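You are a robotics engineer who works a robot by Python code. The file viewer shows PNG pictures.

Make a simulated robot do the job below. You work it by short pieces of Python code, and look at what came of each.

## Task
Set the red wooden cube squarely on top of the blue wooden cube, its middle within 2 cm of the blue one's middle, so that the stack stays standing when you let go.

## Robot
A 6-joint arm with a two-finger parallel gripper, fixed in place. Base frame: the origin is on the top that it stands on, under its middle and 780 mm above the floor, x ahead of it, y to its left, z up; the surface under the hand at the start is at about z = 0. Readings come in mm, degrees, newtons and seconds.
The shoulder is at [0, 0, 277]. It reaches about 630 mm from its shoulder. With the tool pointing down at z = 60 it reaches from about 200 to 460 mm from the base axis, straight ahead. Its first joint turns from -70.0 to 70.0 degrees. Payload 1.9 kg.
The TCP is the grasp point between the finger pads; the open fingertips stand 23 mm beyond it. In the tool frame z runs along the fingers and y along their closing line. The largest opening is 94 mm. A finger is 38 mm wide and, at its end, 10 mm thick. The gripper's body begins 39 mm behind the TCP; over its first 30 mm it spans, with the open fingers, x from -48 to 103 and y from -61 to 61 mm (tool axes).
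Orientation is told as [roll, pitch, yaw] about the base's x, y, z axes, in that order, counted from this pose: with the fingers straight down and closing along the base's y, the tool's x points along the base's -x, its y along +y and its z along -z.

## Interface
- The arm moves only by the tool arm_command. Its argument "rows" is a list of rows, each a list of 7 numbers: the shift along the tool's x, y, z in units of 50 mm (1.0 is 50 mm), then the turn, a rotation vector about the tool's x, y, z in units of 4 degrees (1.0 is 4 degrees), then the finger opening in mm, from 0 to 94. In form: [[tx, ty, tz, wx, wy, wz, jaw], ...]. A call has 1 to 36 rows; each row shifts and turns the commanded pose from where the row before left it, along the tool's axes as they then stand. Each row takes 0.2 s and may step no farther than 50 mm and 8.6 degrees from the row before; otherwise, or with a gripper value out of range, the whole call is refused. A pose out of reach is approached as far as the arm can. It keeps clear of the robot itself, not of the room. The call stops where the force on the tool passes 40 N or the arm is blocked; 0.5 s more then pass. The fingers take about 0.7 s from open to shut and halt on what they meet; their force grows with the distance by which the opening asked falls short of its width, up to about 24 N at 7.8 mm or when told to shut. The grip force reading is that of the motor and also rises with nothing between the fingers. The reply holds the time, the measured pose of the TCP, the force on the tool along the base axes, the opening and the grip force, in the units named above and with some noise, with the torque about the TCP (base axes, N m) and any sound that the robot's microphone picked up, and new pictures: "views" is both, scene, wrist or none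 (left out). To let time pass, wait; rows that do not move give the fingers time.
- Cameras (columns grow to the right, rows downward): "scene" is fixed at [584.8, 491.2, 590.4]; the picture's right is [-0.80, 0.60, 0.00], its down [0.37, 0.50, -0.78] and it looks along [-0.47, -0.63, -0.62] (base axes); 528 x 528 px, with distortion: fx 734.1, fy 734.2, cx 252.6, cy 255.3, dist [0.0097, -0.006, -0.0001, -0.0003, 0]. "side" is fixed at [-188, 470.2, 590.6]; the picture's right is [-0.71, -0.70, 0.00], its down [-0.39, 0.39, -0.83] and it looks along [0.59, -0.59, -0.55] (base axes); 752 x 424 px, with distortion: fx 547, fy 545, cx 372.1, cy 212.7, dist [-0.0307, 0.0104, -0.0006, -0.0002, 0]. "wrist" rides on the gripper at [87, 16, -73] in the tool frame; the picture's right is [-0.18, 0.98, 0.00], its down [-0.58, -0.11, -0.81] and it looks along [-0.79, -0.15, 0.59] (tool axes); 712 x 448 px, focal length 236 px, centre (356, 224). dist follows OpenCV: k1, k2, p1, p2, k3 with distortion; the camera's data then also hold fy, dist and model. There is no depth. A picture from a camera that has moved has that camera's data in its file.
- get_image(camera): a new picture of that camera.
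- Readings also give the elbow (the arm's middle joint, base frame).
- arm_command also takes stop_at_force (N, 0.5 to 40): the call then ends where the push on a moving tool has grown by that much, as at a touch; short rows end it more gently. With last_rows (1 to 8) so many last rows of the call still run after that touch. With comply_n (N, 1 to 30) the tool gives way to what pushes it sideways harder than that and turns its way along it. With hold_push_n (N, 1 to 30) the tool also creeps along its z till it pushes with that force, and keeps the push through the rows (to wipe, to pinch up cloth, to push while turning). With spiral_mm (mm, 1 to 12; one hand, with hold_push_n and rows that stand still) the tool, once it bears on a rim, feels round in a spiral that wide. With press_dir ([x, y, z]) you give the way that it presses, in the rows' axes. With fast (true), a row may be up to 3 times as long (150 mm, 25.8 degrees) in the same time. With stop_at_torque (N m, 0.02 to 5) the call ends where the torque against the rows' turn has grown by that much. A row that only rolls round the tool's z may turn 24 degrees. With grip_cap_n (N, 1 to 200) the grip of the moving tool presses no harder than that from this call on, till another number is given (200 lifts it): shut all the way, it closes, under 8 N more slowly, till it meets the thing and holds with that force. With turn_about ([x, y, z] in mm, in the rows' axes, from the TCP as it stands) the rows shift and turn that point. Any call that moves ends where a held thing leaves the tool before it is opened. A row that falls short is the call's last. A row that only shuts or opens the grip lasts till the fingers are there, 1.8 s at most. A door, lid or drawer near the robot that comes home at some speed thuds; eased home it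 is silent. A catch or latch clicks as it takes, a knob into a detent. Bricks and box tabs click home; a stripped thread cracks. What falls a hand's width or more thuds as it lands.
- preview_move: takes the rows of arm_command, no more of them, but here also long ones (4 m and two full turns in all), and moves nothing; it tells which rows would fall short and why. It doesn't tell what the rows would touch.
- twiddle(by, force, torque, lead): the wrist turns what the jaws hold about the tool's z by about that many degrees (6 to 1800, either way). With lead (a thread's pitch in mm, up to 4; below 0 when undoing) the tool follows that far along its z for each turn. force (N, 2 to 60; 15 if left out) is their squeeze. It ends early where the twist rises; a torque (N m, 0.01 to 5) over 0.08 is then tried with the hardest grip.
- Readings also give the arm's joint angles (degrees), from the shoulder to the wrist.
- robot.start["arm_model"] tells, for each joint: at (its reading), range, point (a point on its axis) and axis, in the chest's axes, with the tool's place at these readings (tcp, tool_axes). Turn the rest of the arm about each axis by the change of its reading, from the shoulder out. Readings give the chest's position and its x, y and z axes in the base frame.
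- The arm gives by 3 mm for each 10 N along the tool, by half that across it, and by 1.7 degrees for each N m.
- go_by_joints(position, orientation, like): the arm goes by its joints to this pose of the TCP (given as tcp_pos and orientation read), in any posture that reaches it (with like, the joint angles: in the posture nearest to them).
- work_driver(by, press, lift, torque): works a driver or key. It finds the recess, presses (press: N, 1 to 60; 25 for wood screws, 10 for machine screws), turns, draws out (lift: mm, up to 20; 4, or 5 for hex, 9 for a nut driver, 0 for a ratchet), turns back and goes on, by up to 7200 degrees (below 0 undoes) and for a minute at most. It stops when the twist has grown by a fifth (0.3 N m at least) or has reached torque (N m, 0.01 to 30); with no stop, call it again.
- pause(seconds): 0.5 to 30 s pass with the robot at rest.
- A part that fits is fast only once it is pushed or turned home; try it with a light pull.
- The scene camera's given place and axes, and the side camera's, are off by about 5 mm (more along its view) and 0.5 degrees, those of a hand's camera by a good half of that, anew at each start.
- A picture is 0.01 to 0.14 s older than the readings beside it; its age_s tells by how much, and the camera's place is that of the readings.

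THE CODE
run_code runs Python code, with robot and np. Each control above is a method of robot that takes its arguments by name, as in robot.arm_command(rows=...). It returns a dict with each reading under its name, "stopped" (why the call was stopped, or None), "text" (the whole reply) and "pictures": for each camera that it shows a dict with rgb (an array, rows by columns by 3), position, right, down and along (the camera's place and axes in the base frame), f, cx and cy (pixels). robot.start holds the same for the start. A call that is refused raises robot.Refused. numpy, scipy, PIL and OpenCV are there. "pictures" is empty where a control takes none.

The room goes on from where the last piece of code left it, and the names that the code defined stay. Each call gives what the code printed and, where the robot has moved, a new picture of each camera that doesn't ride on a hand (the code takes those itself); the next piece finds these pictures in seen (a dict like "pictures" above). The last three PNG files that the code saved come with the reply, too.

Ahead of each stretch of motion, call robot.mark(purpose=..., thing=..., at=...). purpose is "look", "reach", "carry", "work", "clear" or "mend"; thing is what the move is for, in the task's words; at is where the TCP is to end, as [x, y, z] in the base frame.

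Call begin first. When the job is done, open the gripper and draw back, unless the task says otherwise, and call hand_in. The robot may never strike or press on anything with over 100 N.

Request:
begin()

```text
The code runs in /workdir/runs/start0.
t: 0.0
tcp_pos: [211.4, 183.4, 219.5]
orientation: [0.0, 0.0, -0.2]
force: [-0.6, -0.5, -0.7]
wrist_torque: [0.0, 0.0, 0.0]
grip_width: 93.9
grip_force: 0.1
joint angles: [-41.1, 21.3, 0.0, 112.4, -14.3, 54.1, 26.8]
elbow: [87.6, 74.1, 508.2]
chest position: [-1.0, -0.9, 276.8]
chest axes: [[1.0, -0.0004, 0.0], [0.0004, 1.0, 0.0], [0.0, 0.0, 1.0]]
at 0 s; pictures: scene, side
```

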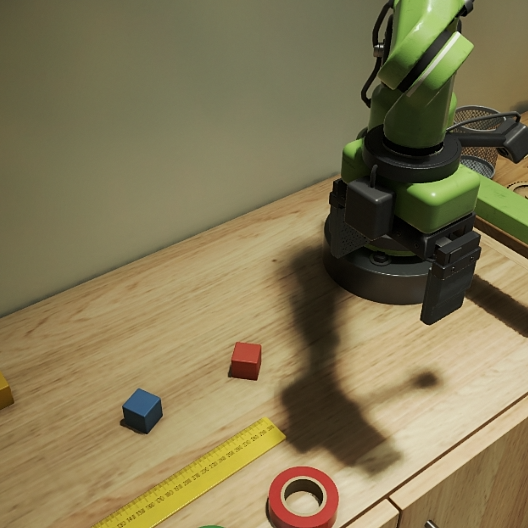

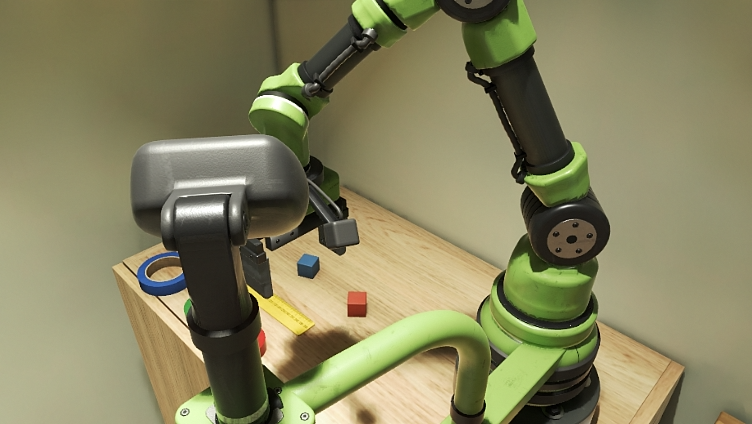

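```python
from PIL import Image
import cv2
print(robot.start.keys())
for k,v in robot.start.items():
    if k not in('pictures','text'): print(k,v)
P={}
for c in ['scene','side','wrist']:
    r=robot.get_image(camera=c)
    P[c]=r['pictures'][c]
    print(c,{k:v for k,v in P[c].items() if k!='rgb'})
def crop(im,x0,y0,x1,y1,s):
    return cv2.resize(im[y0:y1,x0:x1],None,fx=s,fy=s,interpolation=cv2.INTER_CUBIC)
Image.fromarray(crop(P['scene']['rgb'],110,330,280,445,7)).save('a.png')
Image.fromarray(crop(P['side']['rgb'],285,245,385,325,10)).save('b.png')
Image.fromarray(P['wrist']['rgb']).save('c.png')
```

```text
dict_keys(['stopped', 'text', 't', 'tcp_pos', 'orientation', 'force', 'wrist_torque', 'grip_width', 'grip_force', 'joint angles', 'elbow', 'chest position', 'chest axes', 'pictures', 'arm_model'])
stopped None
t 0.0
tcp_pos [211.4, 183.4, 219.5]
orientation [0.0, 0.0, -0.2]
force [-0.6, -0.5, -0.7]
wrist_torque [0.0, 0.0, 0.0]
grip_width 93.9
grip_force 0.1
joint angles [-41.1, 21.3, 0.0, 112.4, -14.3, 54.1, 26.8]
elbow [87.6, 74.1, 508.2]
chest position [-1.0, -0.9, 276.8]
chest axes [[1.0, -0.0004, 0.0], [0.0004, 1.0, 0.0], [0.0, 0.0, 1.0]]
arm_model {'at': [-41.06, 21.26, 0.0, 112.36, -14.32, 54.1, 26.76], 'range': [[-68.0, 68.0], [-84.0, 118.0], [0.0, 0.0], [2.0, 147.0], [-164.0, 164.0], [-164.0, 164.0], [-172.0, 172.0]], 'point': [[0.0, 0.0, -107.0], [0.0, 0.0, 0.0], [21.1, 18.4, 72.0], [87.5, 76.2, 231.3], [135.6, 118.1, 204.2], [210.7, 183.5, 109.3], [210.7, 183.5, 49.3]], 'axis': [[0.0, 0.0, -1.0], [-0.6568, 0.7541, 0.0], [0.0, 0.0, 0.0], [-0.6568, 0.7541, 0.0], [0.5459, 0.4755, -0.6899], [-0.3894, 0.7735, -0.5001], [-0.0001, 0.0001, -1.0]], 'slides': [False, False, False, False, False, False, False], 'tcp': [210.7, 183.5, -57.7], 'tool_axes': [[-1.0, 0.0006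, 0.0001], [0.0006, 1.0, 0.0001], [-0.0001, 0.0001, -1.0]]}
scene {'position': array([584.8, 491.2, 590.4]), 'right': array([-0.8037,  0.5951,  0.    ]), 'down': array([ 0.3689,  0.4982, -0.7846]), 'along': array([-0.4669, -0.6306, -0.6199]), 'f': 734.1, 'cx': 252.6, 'cy': 255.3, 'fy': 734.2, 'dist': array([ 0.0097, -0.006 , -0.0001, -0.0003,  0.    ]), 'model': 'radial', 'age_s': 0.081}
side {'position': array([-188. ,  470.2,  590.6]), 'right': array([-0.7124, -0.7018,  0.    ]), 'down': array([-0.3874,  0.3932, -0.8339]), 'along': array([ 0.5852, -0.594 , -0.552 ]), 'f': 547.0, 'cx': 372.1, 'cy': 212.7, 'fy': 545.0, 'dist': array([-0.0307,  0.0104, -0.0006, -0.0002,  0.    ]), 'model': 'radial', 'age_s': 0.077}
wrist {'position': array([123.5, 199.9, 292.3]), 'right': array([ 1.843e-01,  9.828e-01, -1.000e-04]), 'down': array([ 0.5816, -0.109 ,  0.8062]), 'along': array([ 0.7923, -0.1487, -0.5917]), 'f': 235.7, 'cx': 356.0, 'cy': 224.0, 'age_s': 0.094}
at 0 s; pictures: a.png, b.png, c.png
```

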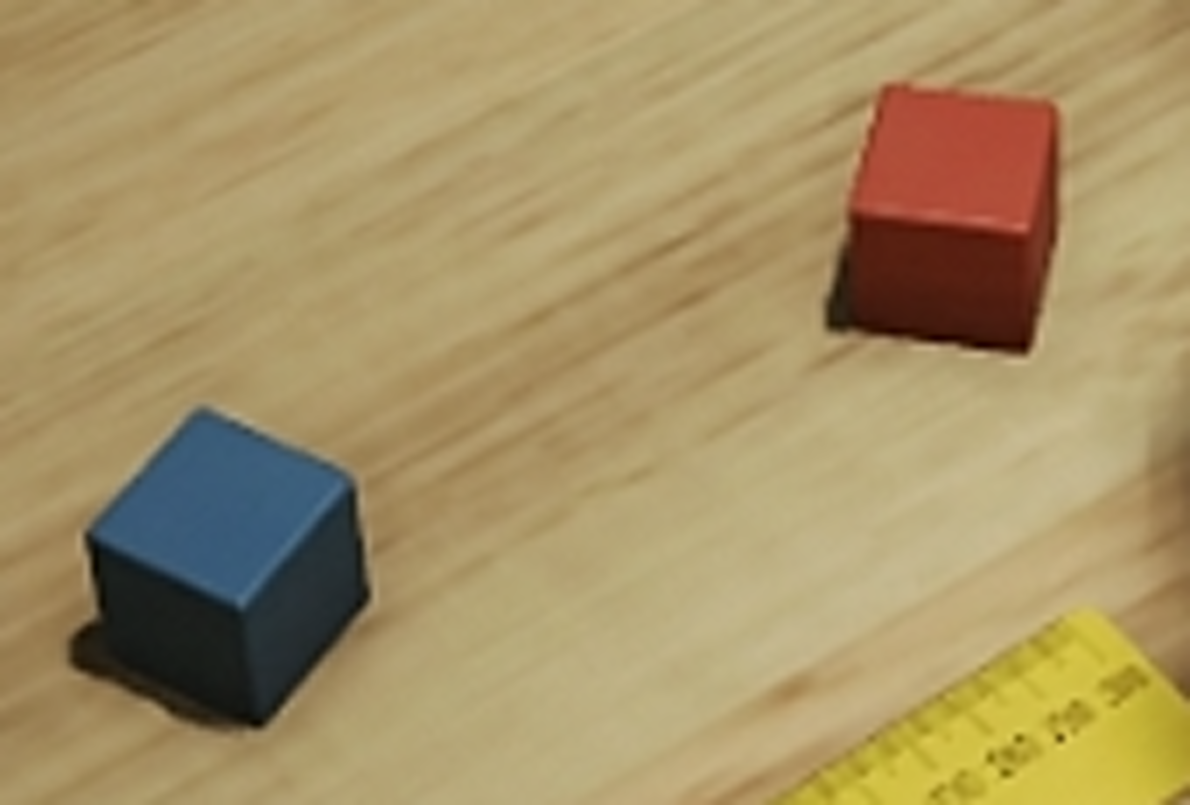

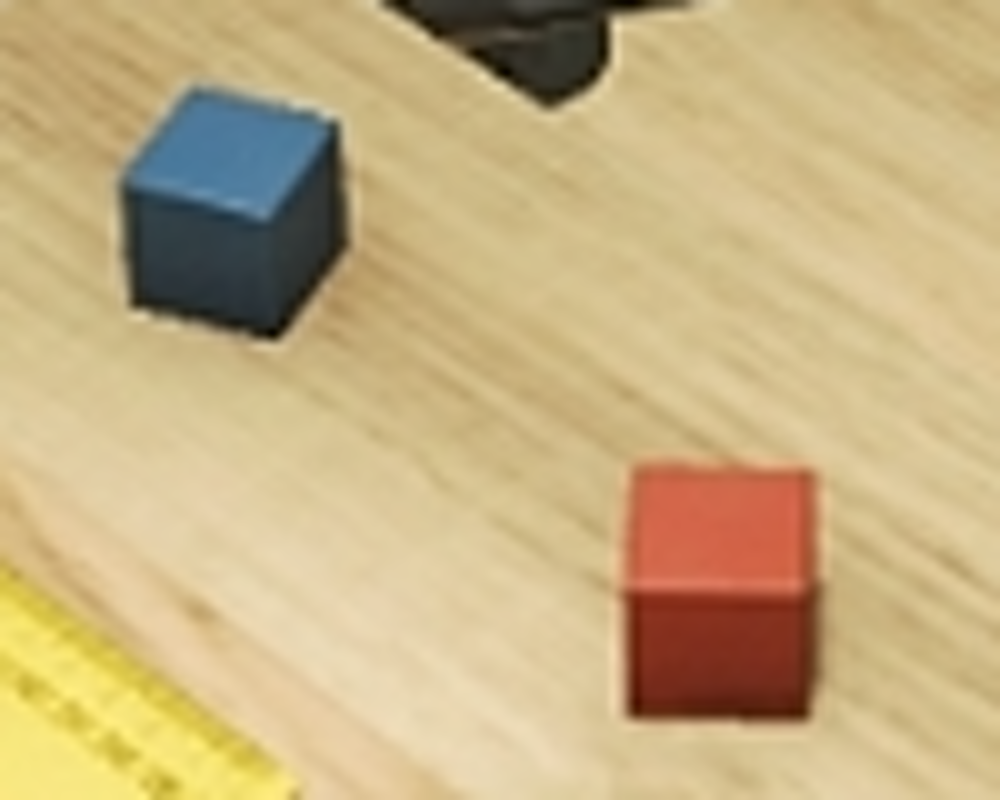

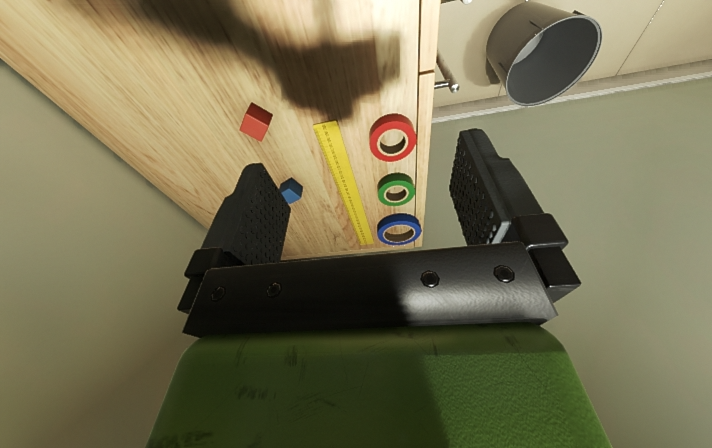

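```python
from scipy.optimize import least_squares
from scipy.spatial.transform import Rotation as Rot
def proj(c,X):
    X=np.atleast_2d(X)-c['position']
    Y=np.stack([X@c['right'],X@c['down'],X@c['along']],1)
    K=np.array([[c['f'],0,c['cx']],[0,c.get('fy',c['f']),c['cy']],[0,0,1]])
    return cv2.projectPoints(Y,np.zeros(3),np.zeros(3),K,np.array(c.get('dist',np.zeros(5)),float))[0][:,0]
def ray(c,uv):
    K=np.array([[c['f'],0,c['cx']],[0,c.get('fy',c['f']),c['cy']],[0,0,1]])
    n=cv2.undistortPoints(np.array([[uv]],float),K,np.array(c.get('dist',np.zeros(5)),float))[0,0]
    return c['right']*n[0]+c['down']*n[1]+c['along']
def onz(c,uv,z):
    d=ray(c,uv); return c['position']+d*(z-c['position'][2])/d[2]
def un(p,x0,y0,s): return (np.array(p,float)+.5)/s-.5+[x0,y0]
obs={'red':{'scene':(un([(884,84),(1058,100),(1030,233),(850,212)],110,330,7),un([(1029,354),(851,329)],110,330,7)),
            'side':(un([(634,465),(817,470),(815,590),(624,587)],285,245,10),un([(811,719),(627,717)],285,245,10))},
     'blue':{'scene':(un([(202,404),(354,476),(243,609),(85,533)],110,330,7),un([(371,598),(260,728),(106,648)],110,330,7)),
            'side':(un([(194,85),(338,119),(268,218),(120,183)],285,245,10),un([(349,243),(279,341),(131,304)],285,245,10))}}
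def corners(x,y,a,s,z0=0,h=None):
    h=s if h is None else h
    a=np.radians(a);R=np.array([[np.cos(a),-np.sin(a)],[np.sin(a),np.cos(a)]])
    q=np.array([[1,1],[1,-1],[-1,-1],[-1,1]])*s/2@R.T+[x,y]
    return np.c_[q,np.full(4,z0+h)],np.c_[q,np.full(4,z0)]
def res(c,o,T,B):
    out=[]
    for pts,M in zip(o,(T,B)):
        pp=proj(c,M)
        for p in pts:
            d=pp-p; out+=list(d[np.argmin((d**2).sum(1))])
    return out
for n in obs:
    for cam in obs[n]:
        o=obs[n][cam]
        tp=np.array([onz(P[cam],p,30) for p in o[0]])
        e=tp[1]-tp[0]; a=(np.degrees(np.arctan2(e[1],e[0]))+45)%90-45
        f=least_squares(lambda p:res(P[cam],o,*corners(*p)),[*tp.mean(0)[:2],a,30])
        print(n,cam,f.x.round(1),np.std(f.fun).round(2))
    f=least_squares(lambda p:sum([res(P[cam],obs[n][cam],*corners(*p)) for cam in obs[n]],[]),[*f.x,0])
    print(n,'both',f.x.round(1),np.std(f.fun).round(2))
Image.fromarray(crop(P['wrist']['rgb'],225,90,325,215,8)).save('c.png')
```

```text
red scene [264.4  46.8 -46.   27.1] 0.28
red side [262.7  45.8  43.4  27.4] 0.27
red both [263.6  45.4  44.   27.3  -1.4] 0.35
blue scene [387.5  39.7  23.6  26.9] 0.3
blue side [386.8  38.7  24.3  26.9] 0.15
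blue both [387.2  38.9  23.9  26.9  -0.7] 0.31
at 0 s; pictures: c.png
```

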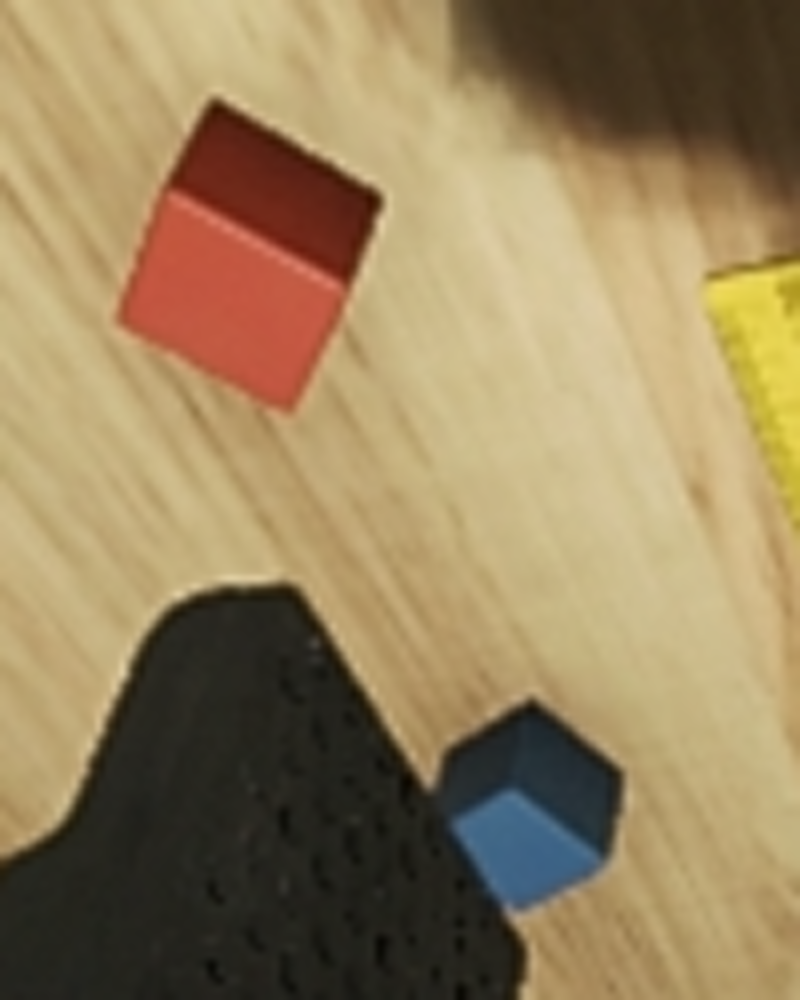

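```python
ow={'red':(un([(168,186),(345,290),(293,415),(115,321)],225,90,8),un([(214,95),(386,198)],225,90,8)),
    'blue':(un([(513,789),(606,864),(519,912)],225,90,8),un([(533,697),(626,773),(446,750)],225,90,8))}
for n,p0 in (('red',[263,46,44,27]),('blue',[387,39,24,27])):
    f=least_squares(lambda p:res(P['wrist'],ow[n],*corners(*p)),p0); print(n,f.x.round(1),np.std(f.fun).round(2))
R0=np.diag([-1.,1,-1])
def Rof(o): return Rot.from_euler('xyz',o,degrees=True).as_matrix()@R0
def mkrows(p,R,way):
    rows=[];p=np.array(p,float)
    for q,yaw,j in way:
        Rn=Rof([0,0,yaw]);q=np.array(q,float)
        rows.append([*(R.T@(q-p)/50),*(Rot.from_matrix(R.T@Rn).as_rotvec(degrees=True)/4),j])
        p,R=q,Rn
    return [[float(v) for v in r] for r in rows]
def bez(C,n,ease=True):
    C=np.array(C,float);t=np.linspace(0,1,400)[:,None]
    B=(1-t)**3*C[0]+3*(1-t)**2*t*C[1]+3*(1-t)*t**2*C[2]+t**3*C[3]
    L=np.r_[0,np.cumsum(np.linalg.norm(np.diff(B,axis=0),axis=1))];L/=L[-1]
    u=np.arange(1,n+1)/n
    s=0.3*u+0.7*(3*u**2-2*u**3) if ease else u
    return np.stack([np.interp(s,L,B[:,k]) for k in range(3)],1),s
p0=np.array(robot.start['tcp_pos']);
pts,s=bez([p0,[235,120,200],[263.6,46,160],[263.6,46,80]],10)
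way=[(q,44*min(1,(i+1)/9),94-34*min(1,(i+1)/7)) for i,q in enumerate(pts)]
rows=mkrows(p0,Rof([0,0,-0.1]),way)
print(np.round(rows,2))
print(robot.preview_move(rows=rows)['text'])
w2=way+[([263.6,46,28],44,60),([263.6,46,80],44,60),([387,39,80],24,60),([387,39,55],24,60),([387,39,150],24,60)]
print(robot.preview_move(rows=mkrows(p0,Rof([0,0,-0.1]),w2))['text'])
```

```text
red [260.5  46.5  42.8  26.8] 0.23
blue [383.3  39.2  23.6  26.4] 0.09
[[-7.000e-02 -1.900e-01  6.000e-02  0.000e+00  0.000e+00 -1.250e+00
   8.914e+01]
 [-9.000e-02 -3.300e-01  1.200e-01  0.000e+00  0.000e+00 -1.220e+00
   8.429e+01]
 [-8.000e-02 -4.300e-01  1.800e-01  0.000e+00  0.000e+00 -1.220e+00
   7.943e+01]
 [-5.000e-02 -4.800e-01  2.500e-01  0.000e+00  0.000e+00 -1.220e+00
   7.457e+01]
 [-1.000e-02 -4.800e-01  3.200e-01  0.000e+00  0.000e+00 -1.220e+00
   6.971e+01]
 [ 3.000e-02 -4.200e-01  4.000e-01  0.000e+00  0.000e+00 -1.220e+00
   6.486e+01]
 [ 4.000e-02 -3.100e-01  4.500e-01  0.000e+00  0.000e+00 -1.220e+00
   6.000e+01]
 [ 4.000e-02 -1.700e-01  4.400e-01  0.000e+00  0.000e+00 -1.220e+00
   6.000e+01]
 [ 2.000e-02 -6.000e-02  3.600e-01  0.000e+00  0.000e+00 -1.220e+00
   6.000e+01]
 [ 0.000e+00 -1.000e-02  2.200e-01  0.000e+00  0.000e+00  0.000e+00
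   6.000e+01]]
every row is in reach
every row is in reach
at 0 s; pictures: scene, side
```

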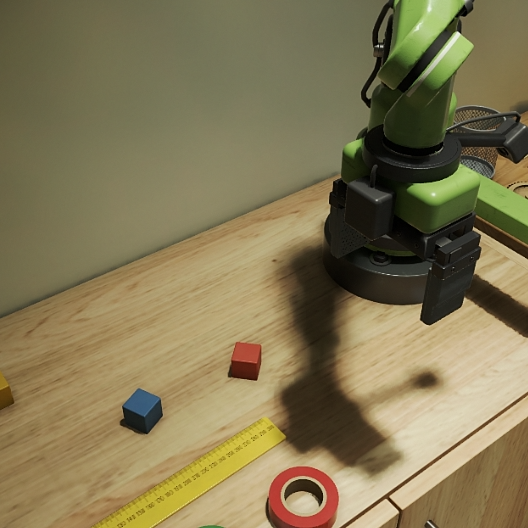

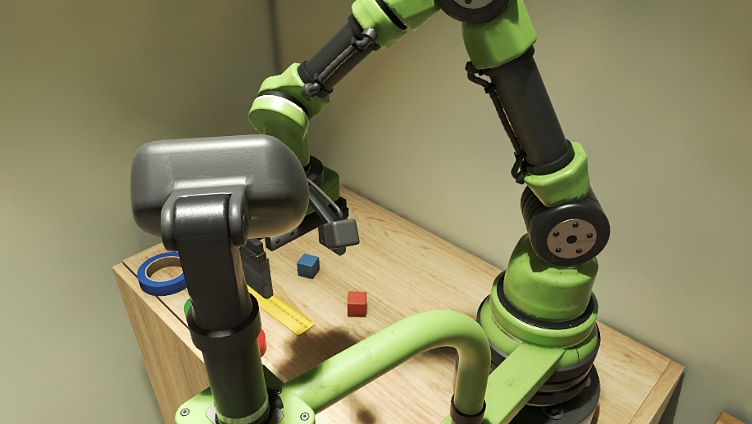

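```python
np.set_printoptions(suppress=True)
pts,s=bez([p0,[235,120,200],[262.5,46.3,160],[262.5,46.3,70]],10)
way=[(q,43.5*min(1,(i+1)/9),94-34*min(1,(i+1)/7)) for i,q in enumerate(pts)]
robot.mark(purpose='reach',thing='red wooden cube',at=[262.5,46.3,28])
r=robot.arm_command(rows=mkrows(p0,Rof([0,0,-0.1]),way),views='wrist')
print(r['text'])
W=r['pictures']['wrist']
im=W['rgb'].copy()
Image.fromarray(im).save('c.png')
print(proj(W,np.vstack(corners(262.5,46.3,43.5,27))).round(1))
print(proj(W,np.vstack(corners(386,39,24,27))).round(1))
Image.fromarray(crop(im,280,90,440,300,5)).save('a.png')
```

```text
t: 2.5
tcp_pos: [260.1, 46.9, 70.1]
orientation: [0.2, 0.0, 43.6]
force: [-0.3, 0.5, -0.2]
wrist_torque: [-0.03, 0.03, 0.01]
grip_width: 59.5
grip_force: 0.1
joint angles: [-10.0, 47.5, 0.0, 122.6, -1.4, 11.5, -37.9]
elbow: [203.1, 35.7, 432.3]
joints allow a turn about the tool's z of: [210.0, -140.0]
chest position: [-1.0, -0.9, 276.8]
chest axes: [[1.0, 0.0, 0.0], [0.0, 1.0, 0.0], [0.0, 0.0, 1.0]]
[[378.4 170.3]
 [337.6 176.2]
 [326.  141. ]
 [373.2 133.1]
 [376.  144.7]
 [339.1 150.7]
 [329.  115.6]
 [371.1 107.8]]
[[292.4 251.3]
 [264.3 249.3]
 [259.7 234.2]
 [290.7 236.7]
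 [296.3 229.2]
 [270.1 227. ]
 [266.4 210.9]
 [295.1 213.5]]
at 2 s; pictures: scene, side, c.png, a.png
```

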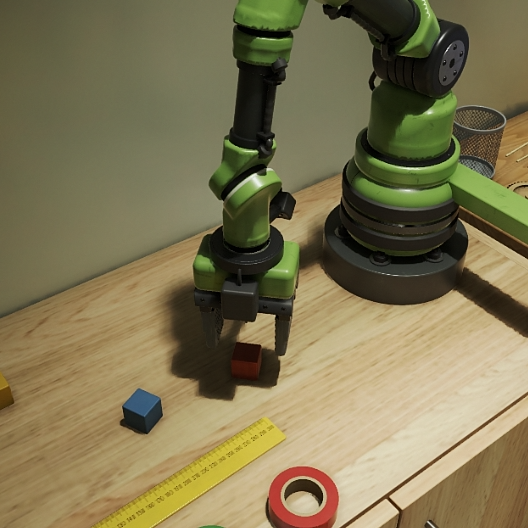

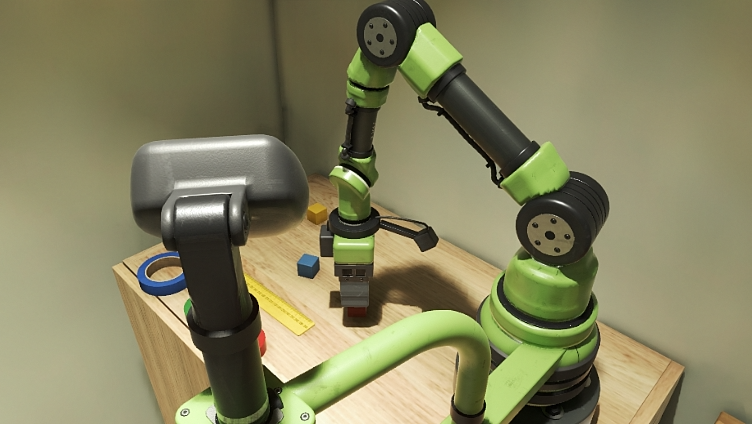

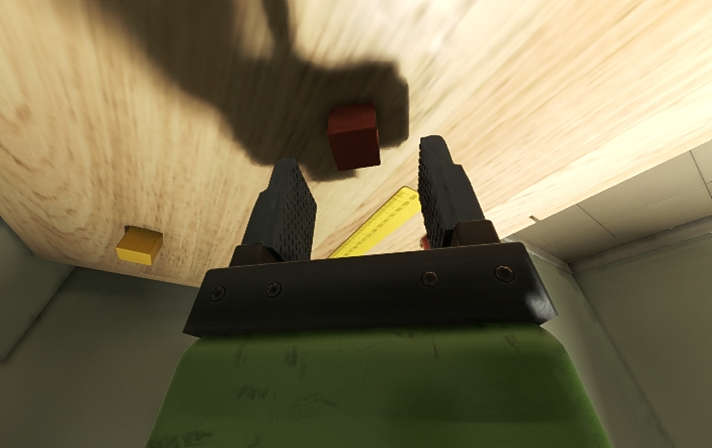

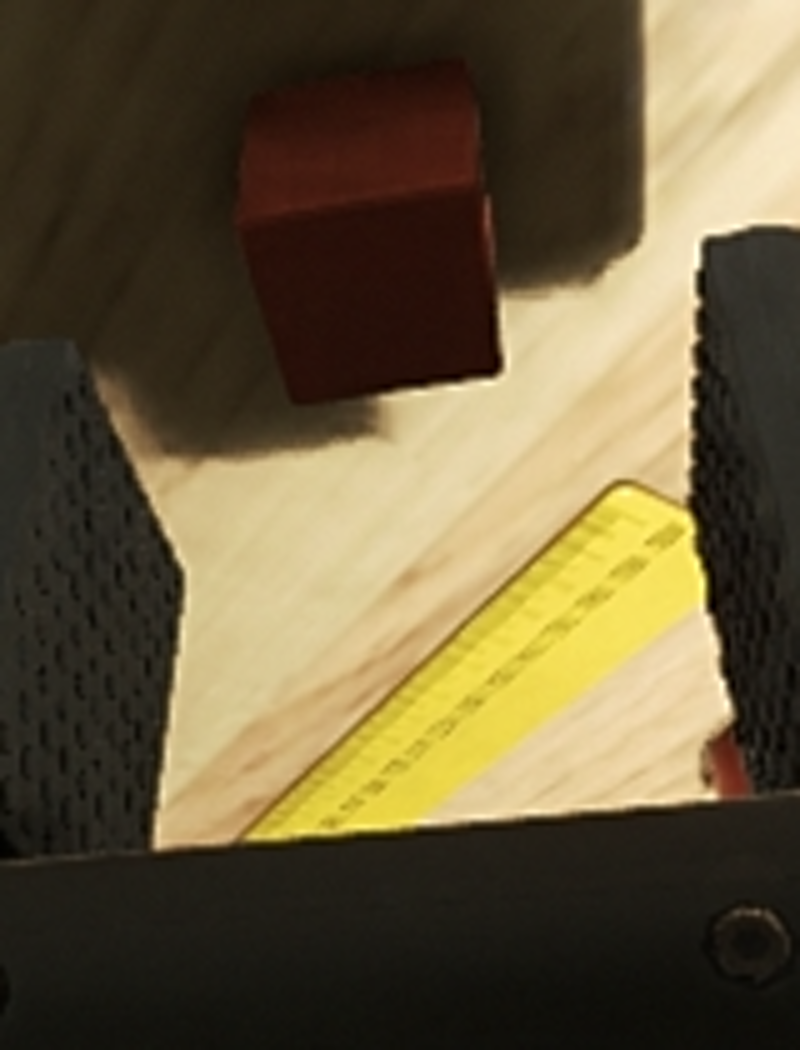

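```python
o=(un([(236,222),(482,180),(505,375),(292,407)],280,90,5),un([(252,97),(468,56)],280,90,5))
f=least_squares(lambda p:res(W,o,*corners(*p)),[261,46,44,27]);print(f.x.round(1),np.std(f.fun))
f=least_squares(lambda p:res(W,o,*corners(*p))+res(P['wrist'],ow['red'],*corners(*p)),[261,46,44,27,0]);print(f.x.round(1),np.std(f.fun))
for i in range(3):
    g=robot.get_image(camera='wrist');print(g['text'][:200],g['pictures']['wrist']['position'])
print(W['position'])
```

```text
[258.3  44.7  43.2  27. ] 0.2577386531953039
[260.2  45.7  42.8  27.5  -3. ] 0.7332484918404797
taken [185.7  -2.7 144.4]
taken [185.7  -2.7 144.4]
taken [185.7  -2.7 144.4]
[185.7  -2.7 144.4]
at 2 s; pictures: none, as the robot has not moved
```

```python
Rt=Rof(r['orientation']);pt=np.array(r['tcp_pos'])
def overlay(c,box,s,Ms,gam=0.6):
    im=crop(c['rgb'],*box,s);im=(255*(im/255.)**gam).astype(np.uint8).copy()
    for M,col in Ms:
        for p in proj(c,M):
            q=(p-box[:2]+.5)*s-.5
            cv2.circle(im,(int(q[0]),int(q[1])),3,col,-1)
    return im
def fing(w): return np.array([[x,sg*(w/2+t),23] for x in(-19,0,19) for sg in(-1,1) for t in(0,10)])
F=fing(59.5)@Rt.T+pt
Cc=np.vstack(corners(262,46,43.5,27))
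Image.fromarray(overlay(seen['scene'],(185,285,305,390),8,[(F,(0,255,0)),(Cc,(0,255,255))])).save('a.png')
Image.fromarray(overlay(seen['side'],(320,255,395,325),12,[(F,(0,255,0)),(Cc,(0,255,255))])).save('b.png')
Image.fromarray(overlay(W,(230,90,500,280),4,[(F,(0,255,0)),(Cc,(0,255,255))])).save('c.png')
```

```text
at 2 s; pictures: a.png, b.png, c.png
```

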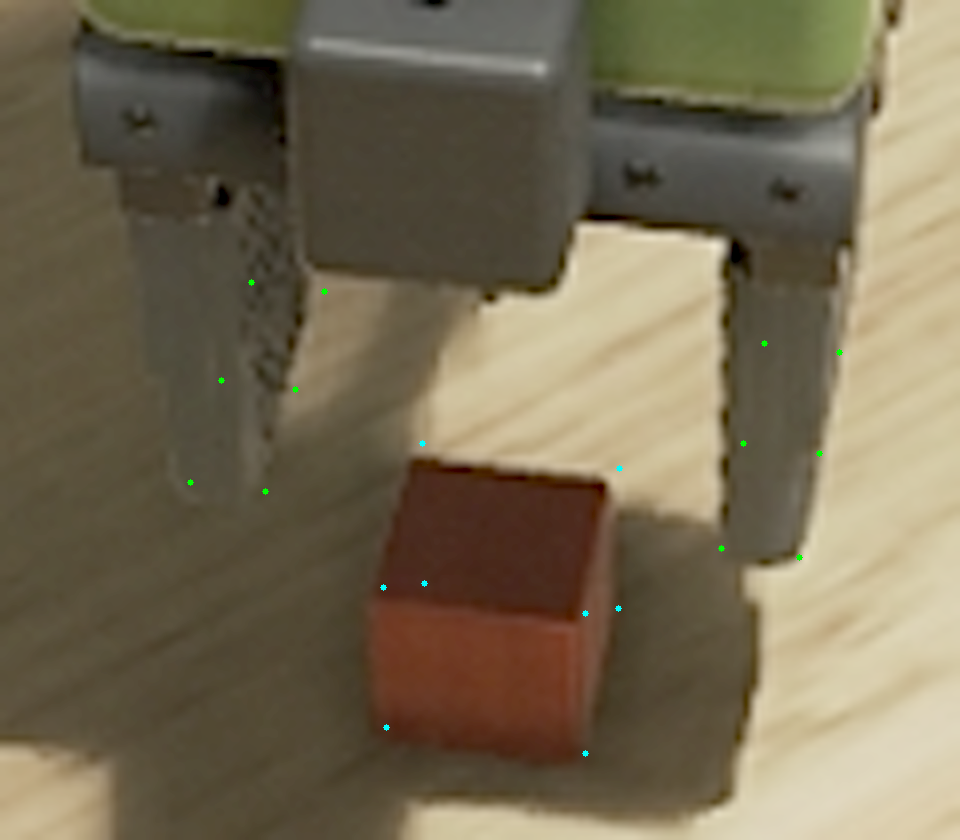

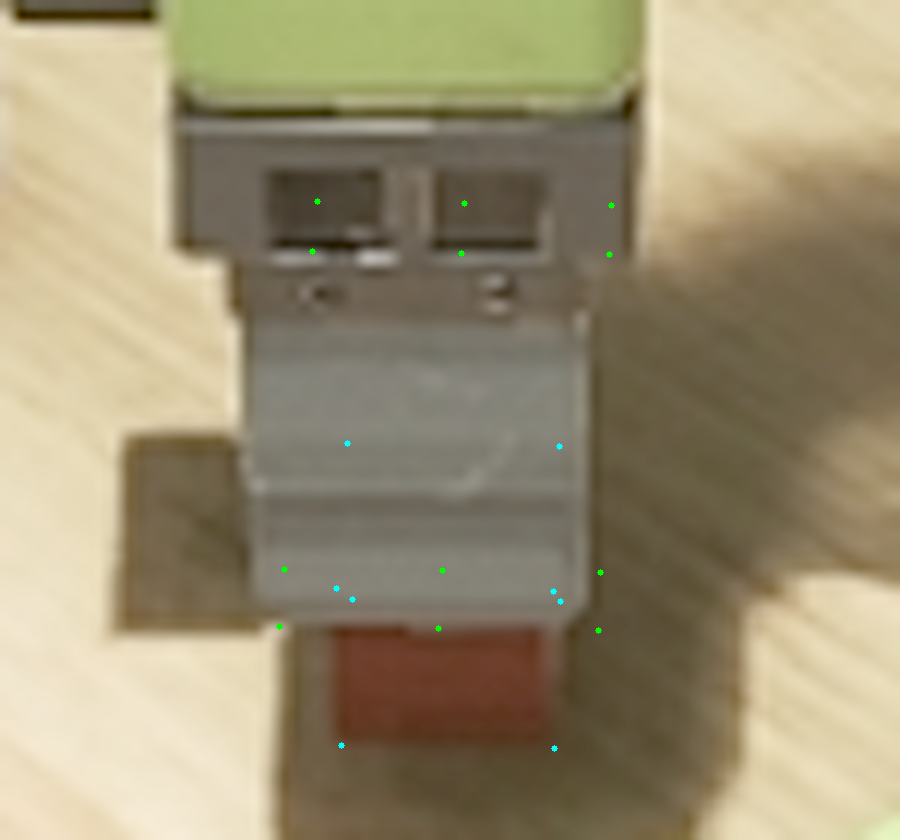

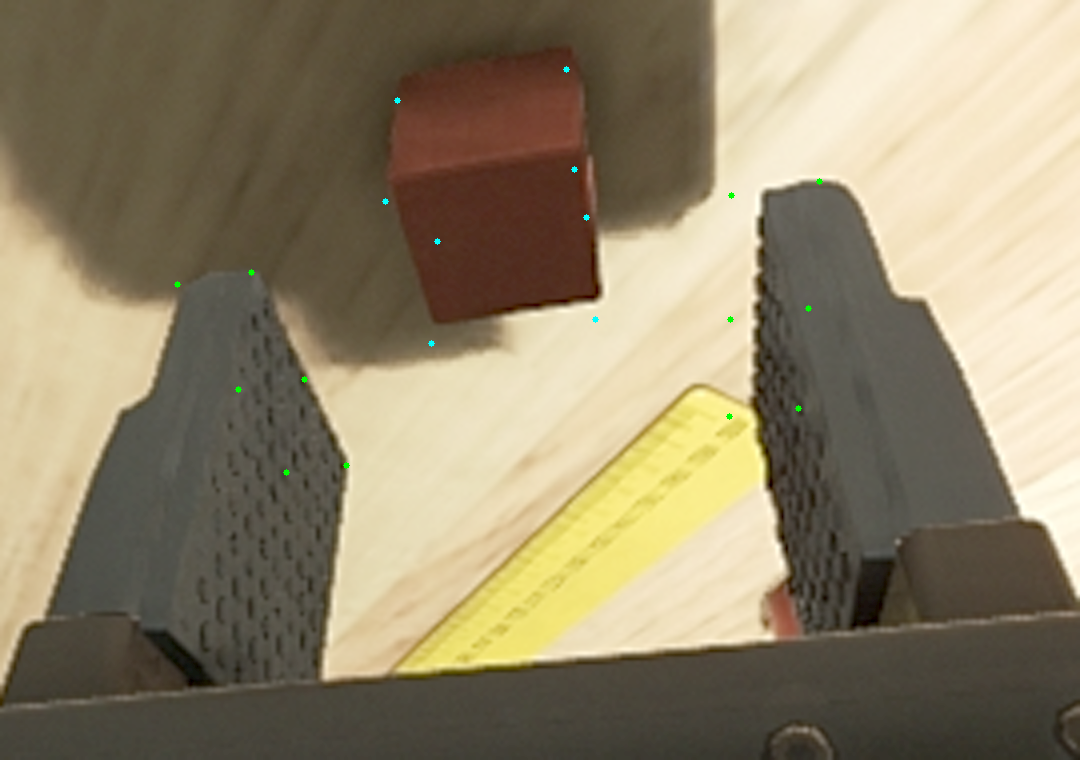

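```python
tg=np.array([260.4,44.3,28.])
way=[(pt+(tg-pt)*np.array([min(1,k*1.4),min(1,k*1.4),k]),43.5,60) for k in (0.25,0.6,0.87,1)]
rows=mkrows(pt,Rof([0,0,43.5]),way)+[[0,0,0,0,0,0,0]]
robot.mark(purpose='reach',thing='red wooden cube',at=tg.tolist())
r=robot.arm_command(rows=rows,views='wrist',grip_cap_n=15)
print(r['text'])
W2=r['pictures']['wrist']
Image.fromarray(overlay(W2,(230,90,500,280),4,[])).save('c.png')
```

```text
t: 5.2
tcp_pos: [263.4, 44.2, 27.8]
orientation: [0.1, -0.1, 43.5]
force: [0.3, -0.2, 0.4]
wrist_torque: [-0.02, 0.02, -0.02]
grip_width: 27.4
grip_force: 13.7
joint angles: [-9.4, 57.3, 0.0, 119.2, 2.7, 4.1, -38.8]
elbow: [228.7, 39.6, 396.1]
joints allow a turn about the tool's z of: [220.0, -150.0]
chest position: [-1.0, -0.9, 276.8]
chest axes: [[1.0, 0.0, 0.0], [0.0, 1.0, 0.0], [0.0, 0.0, 1.0]]
at 5 s; pictures: scene, side, c.png
```

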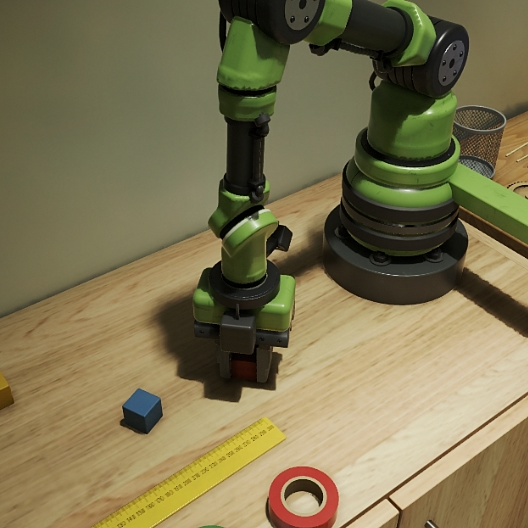

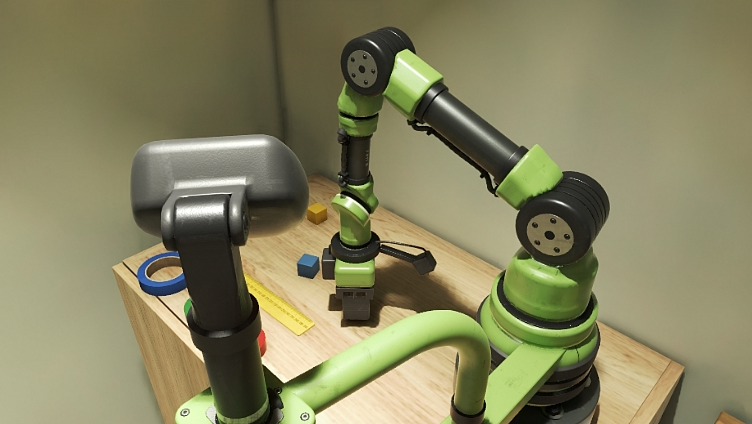

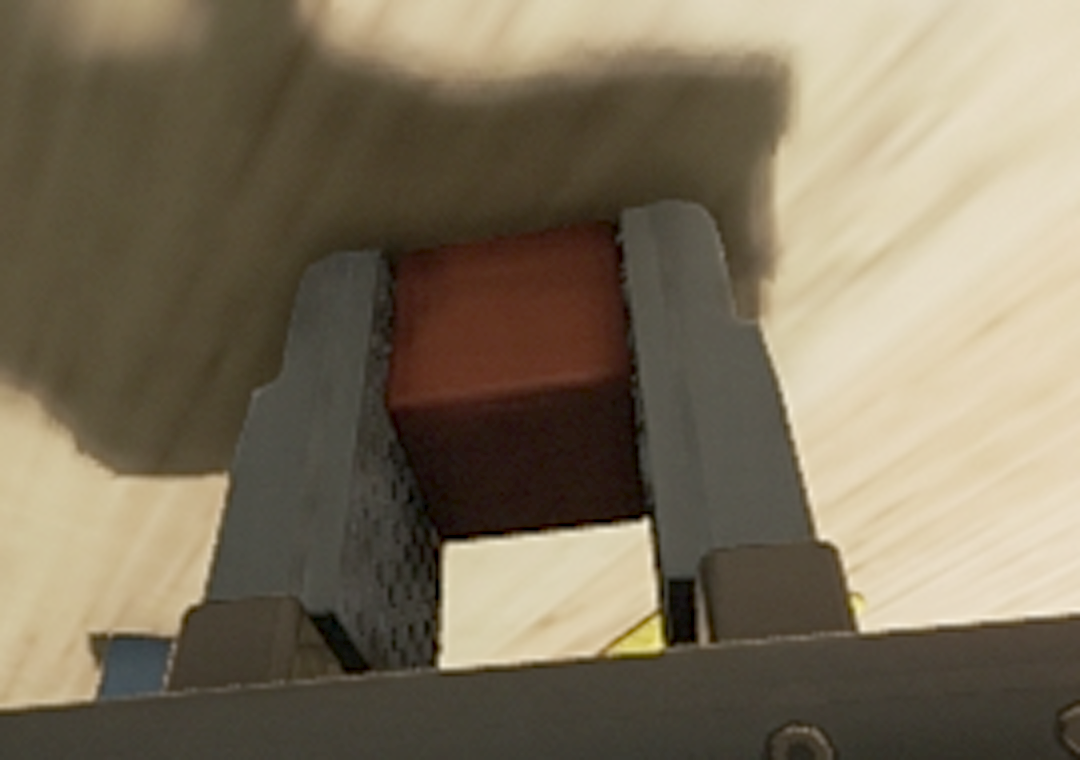

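```python
o=(un([(388,406),(634,372),(648,517),(440,543)],230,90,4),un([(394,255),(616,219)],230,90,4))
f=least_squares(lambda p:res(W2,o,*corners(*p)),[261,46,44,27]);print(f.x.round(1),np.std(f.fun))
cmd=np.array([262.8,43.9,27.9])
end=np.array([385.8,38.3,65.])
pts,s=bez([cmd,cmd+[0,0,80],end+[-15,0,55],end],11)
way=[(q,43.5+(23.9-43.5)*np.clip((k-0.12)/0.75,0,1),0) for q,k in zip(pts,s)]
print(pts.round(0))
robot.mark(purpose='carry',thing='red wooden cube',at=[385.8,38.3,55])
r=robot.arm_command(rows=mkrows(cmd,Rof([0,0,43.5]),way),views='both')
cmd=end
print(r['text'])
W3=r['pictures']['wrist']
S=robot.get_image(camera='scene')['pictures']['scene'];D=robot.get_image(camera='side')['pictures']['side']
Image.fromarray(overlay(S,(90,335,200,445),8,[])).save('a.png')
Image.fromarray(overlay(D,(270,215,345,290),12,[])).save('b.png')
Image.fromarray(overlay(W3,(230,70,500,260),4,[])).save('c.png')
```

```text
[260.2  45.   43.3  27.3] 0.8360139122319018
[[263.  44.  36.]
 [265.  44.  48.]
 [272.  43.  64.]
 [284.  43.  79.]
 [301.  42.  91.]
 [322.  41.  98.]
 [344.  40.  98.]
 [362.  39.  93.]
 [376.  39.  83.]
 [383.  38.  72.]
 [386.  38.  65.]]
t: 7.8
tcp_pos: [386.7, 37.7, 65.3]
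orientation: [0.2, 0.3, 24.2]
force: [-0.8, 0.1, -0.4]
wrist_torque: [-0.02, 0.03, -0.03]
grip_width: 27.3
grip_force: 13.8
joint angles: [-5.6, 63.0, 0.0, 77.2, -12.1, 46.8, -30.8]
elbow: [240.9, 21.9, 371.0]
joints allow a turn about the tool's z of: [200.0, -140.0]
chest position: [-1.0, -0.9, 276.8]
chest axes: [[1.0, 0.0, 0.0], [0.0, 1.0, 0.0], [0.0, 0.0, 1.0]]
at 8 s; pictures: scene, side, a.png, b.png, c.png
```

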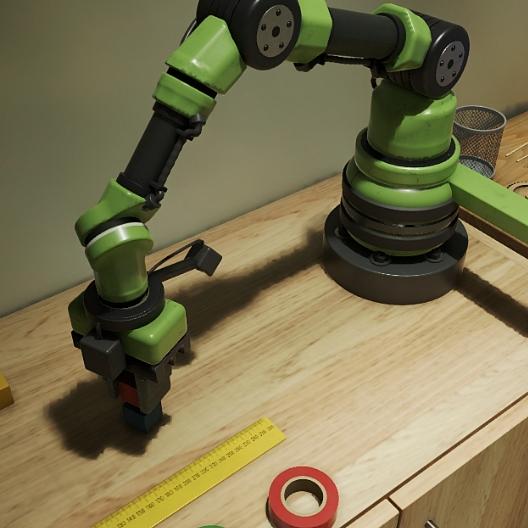

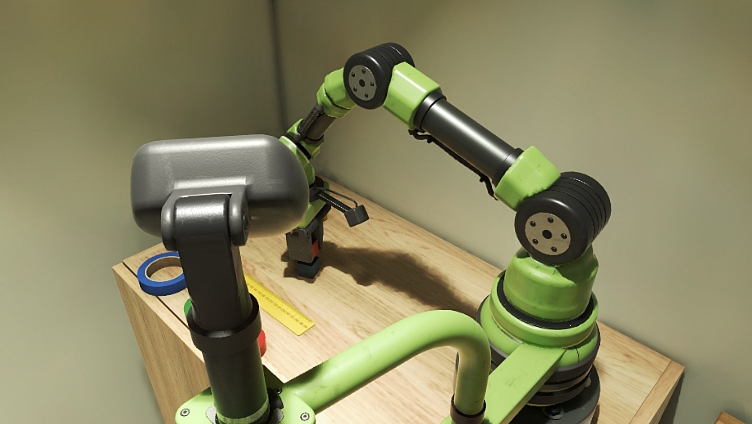

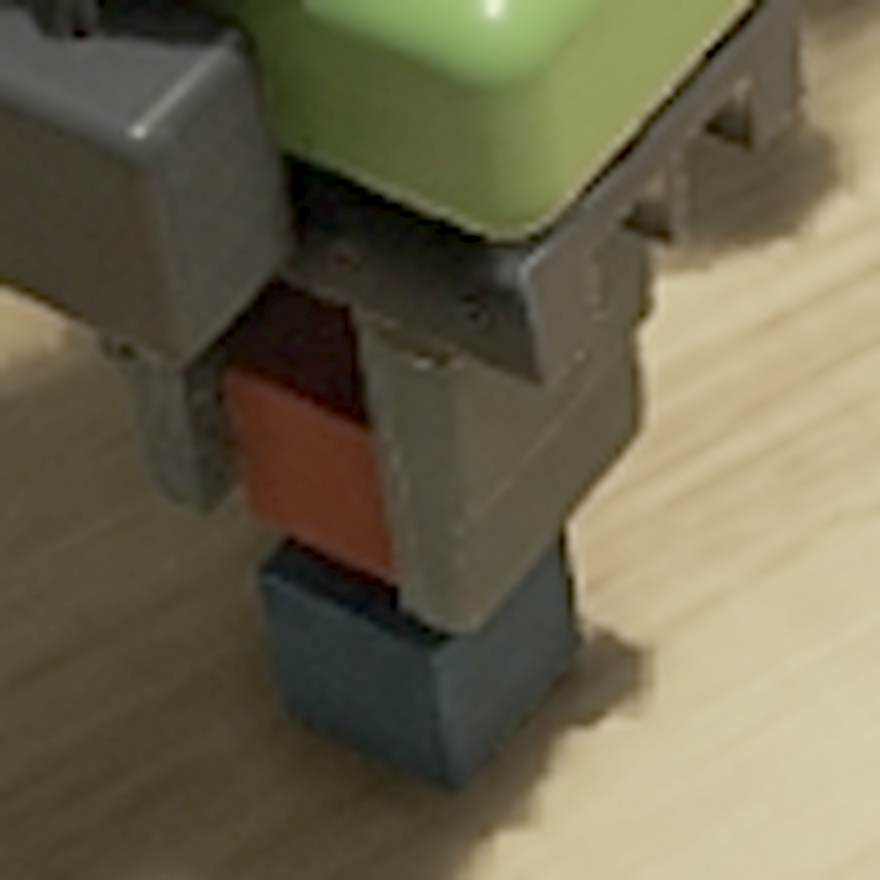

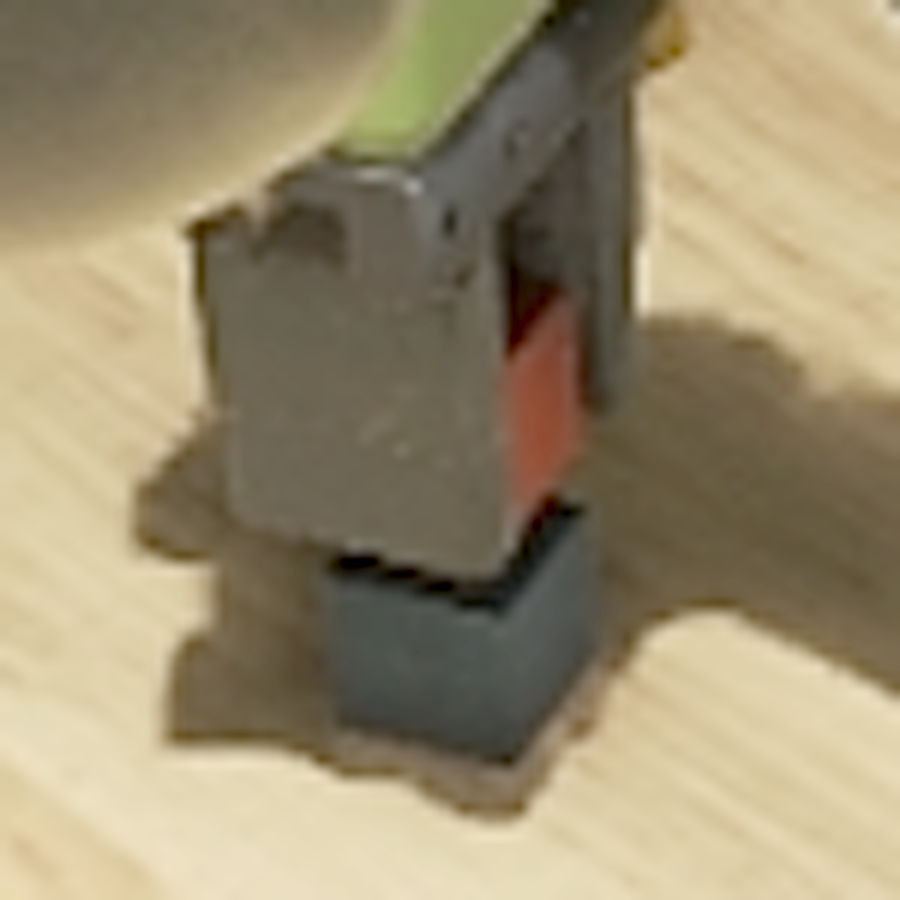

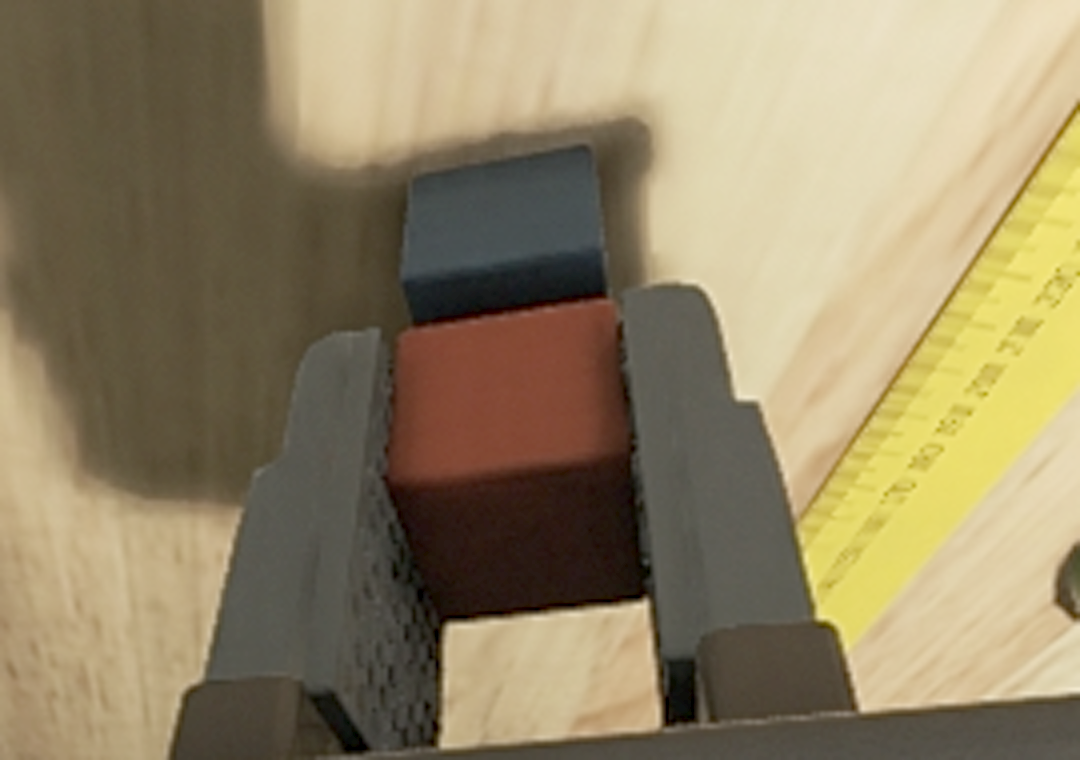

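```python
orr=(un([(388,486),(634,452),(648,597),(440,623)],230,70,4),un([(396,330),(615,295)],230,70,4))
ob=(un([(402,279),(604,246)],230,70,4),un([(411,176),(592,142)],230,70,4))
f=least_squares(lambda p:res(W3,orr,*corners(*p,27.2,37.5)),[384,38,24]);print('red',f.x.round(1),np.std(f.fun))
f=least_squares(lambda p:res(W3,ob,*corners(*p,27.2,0)),[384,38,24]);print('blue',f.x.round(1),np.std(f.fun))
osr=(un([(222,362)],90,335,8),un([(250,512)],90,335,8))
f=least_squares(lambda p:res(S,osr,*corners(*p,24,27,37.5)),[386,38]);print('red scene',f.x.round(1),np.std(f.fun))
osr=(un([(570,292)],270,215,12),un([(584,450)],270,215,12))
f=least_squares(lambda p:res(D,osr,*corners(*p,24,27,37.5)),[386,38]);print('red side',f.x.round(1),np.std(f.fun))
```

```text
red [382.   39.1  23.9] 0.7156637542845149
blue [381.9  38.5  24. ] 0.27041264813607524
red scene [387.7  40.1] 0.12872004757005037
red side [385.9  39.6] 0.09069451288212226
at 8 s; pictures: none, as the robot has not moved
```

```python
way=[(cmd+[0,-0.5,-d],23.9,0) for d in (4,7.5,9,10,11,12,13)]
robot.mark(purpose='carry',thing='red wooden cube',at=[385.8,37.8,55])
r=robot.arm_command(rows=mkrows(cmd,Rof([0,0,23.9]),way),stop_at_force=3,views='wrist')
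print(r['text'])
W4=r['pictures']['wrist']
Image.fromarray(overlay(W4,(230,70,500,260),4,[])).save('c.png')
```

```text
t: 9.6
tcp_pos: [384.7, 39.0, 55.5]
orientation: [0.2, -0.1, 24.1]
force: [0.0, -0.4, 0.3]
wrist_torque: [0.05, 0.02, -0.02]
grip_width: 27.3
grip_force: 14.2
joint angles: [-5.5, 64.3, 0.0, 77.4, -11.5, 44.6, -30.3]
elbow: [243.4, 24.4, 367.9]
joints allow a turn about the tool's z of: [200.0, -140.0]
chest position: [-1.0, -0.9, 276.8]
chest axes: [[1.0, 0.0, 0.0], [0.0, 1.0, 0.0], [0.0, 0.0, 1.0]]
stopped in row 6: the force on the tool changed by as much as was asked; the commanded pose now lies on the row's line, as far along as the tool got
at 10 s; pictures: scene, side, c.png
```

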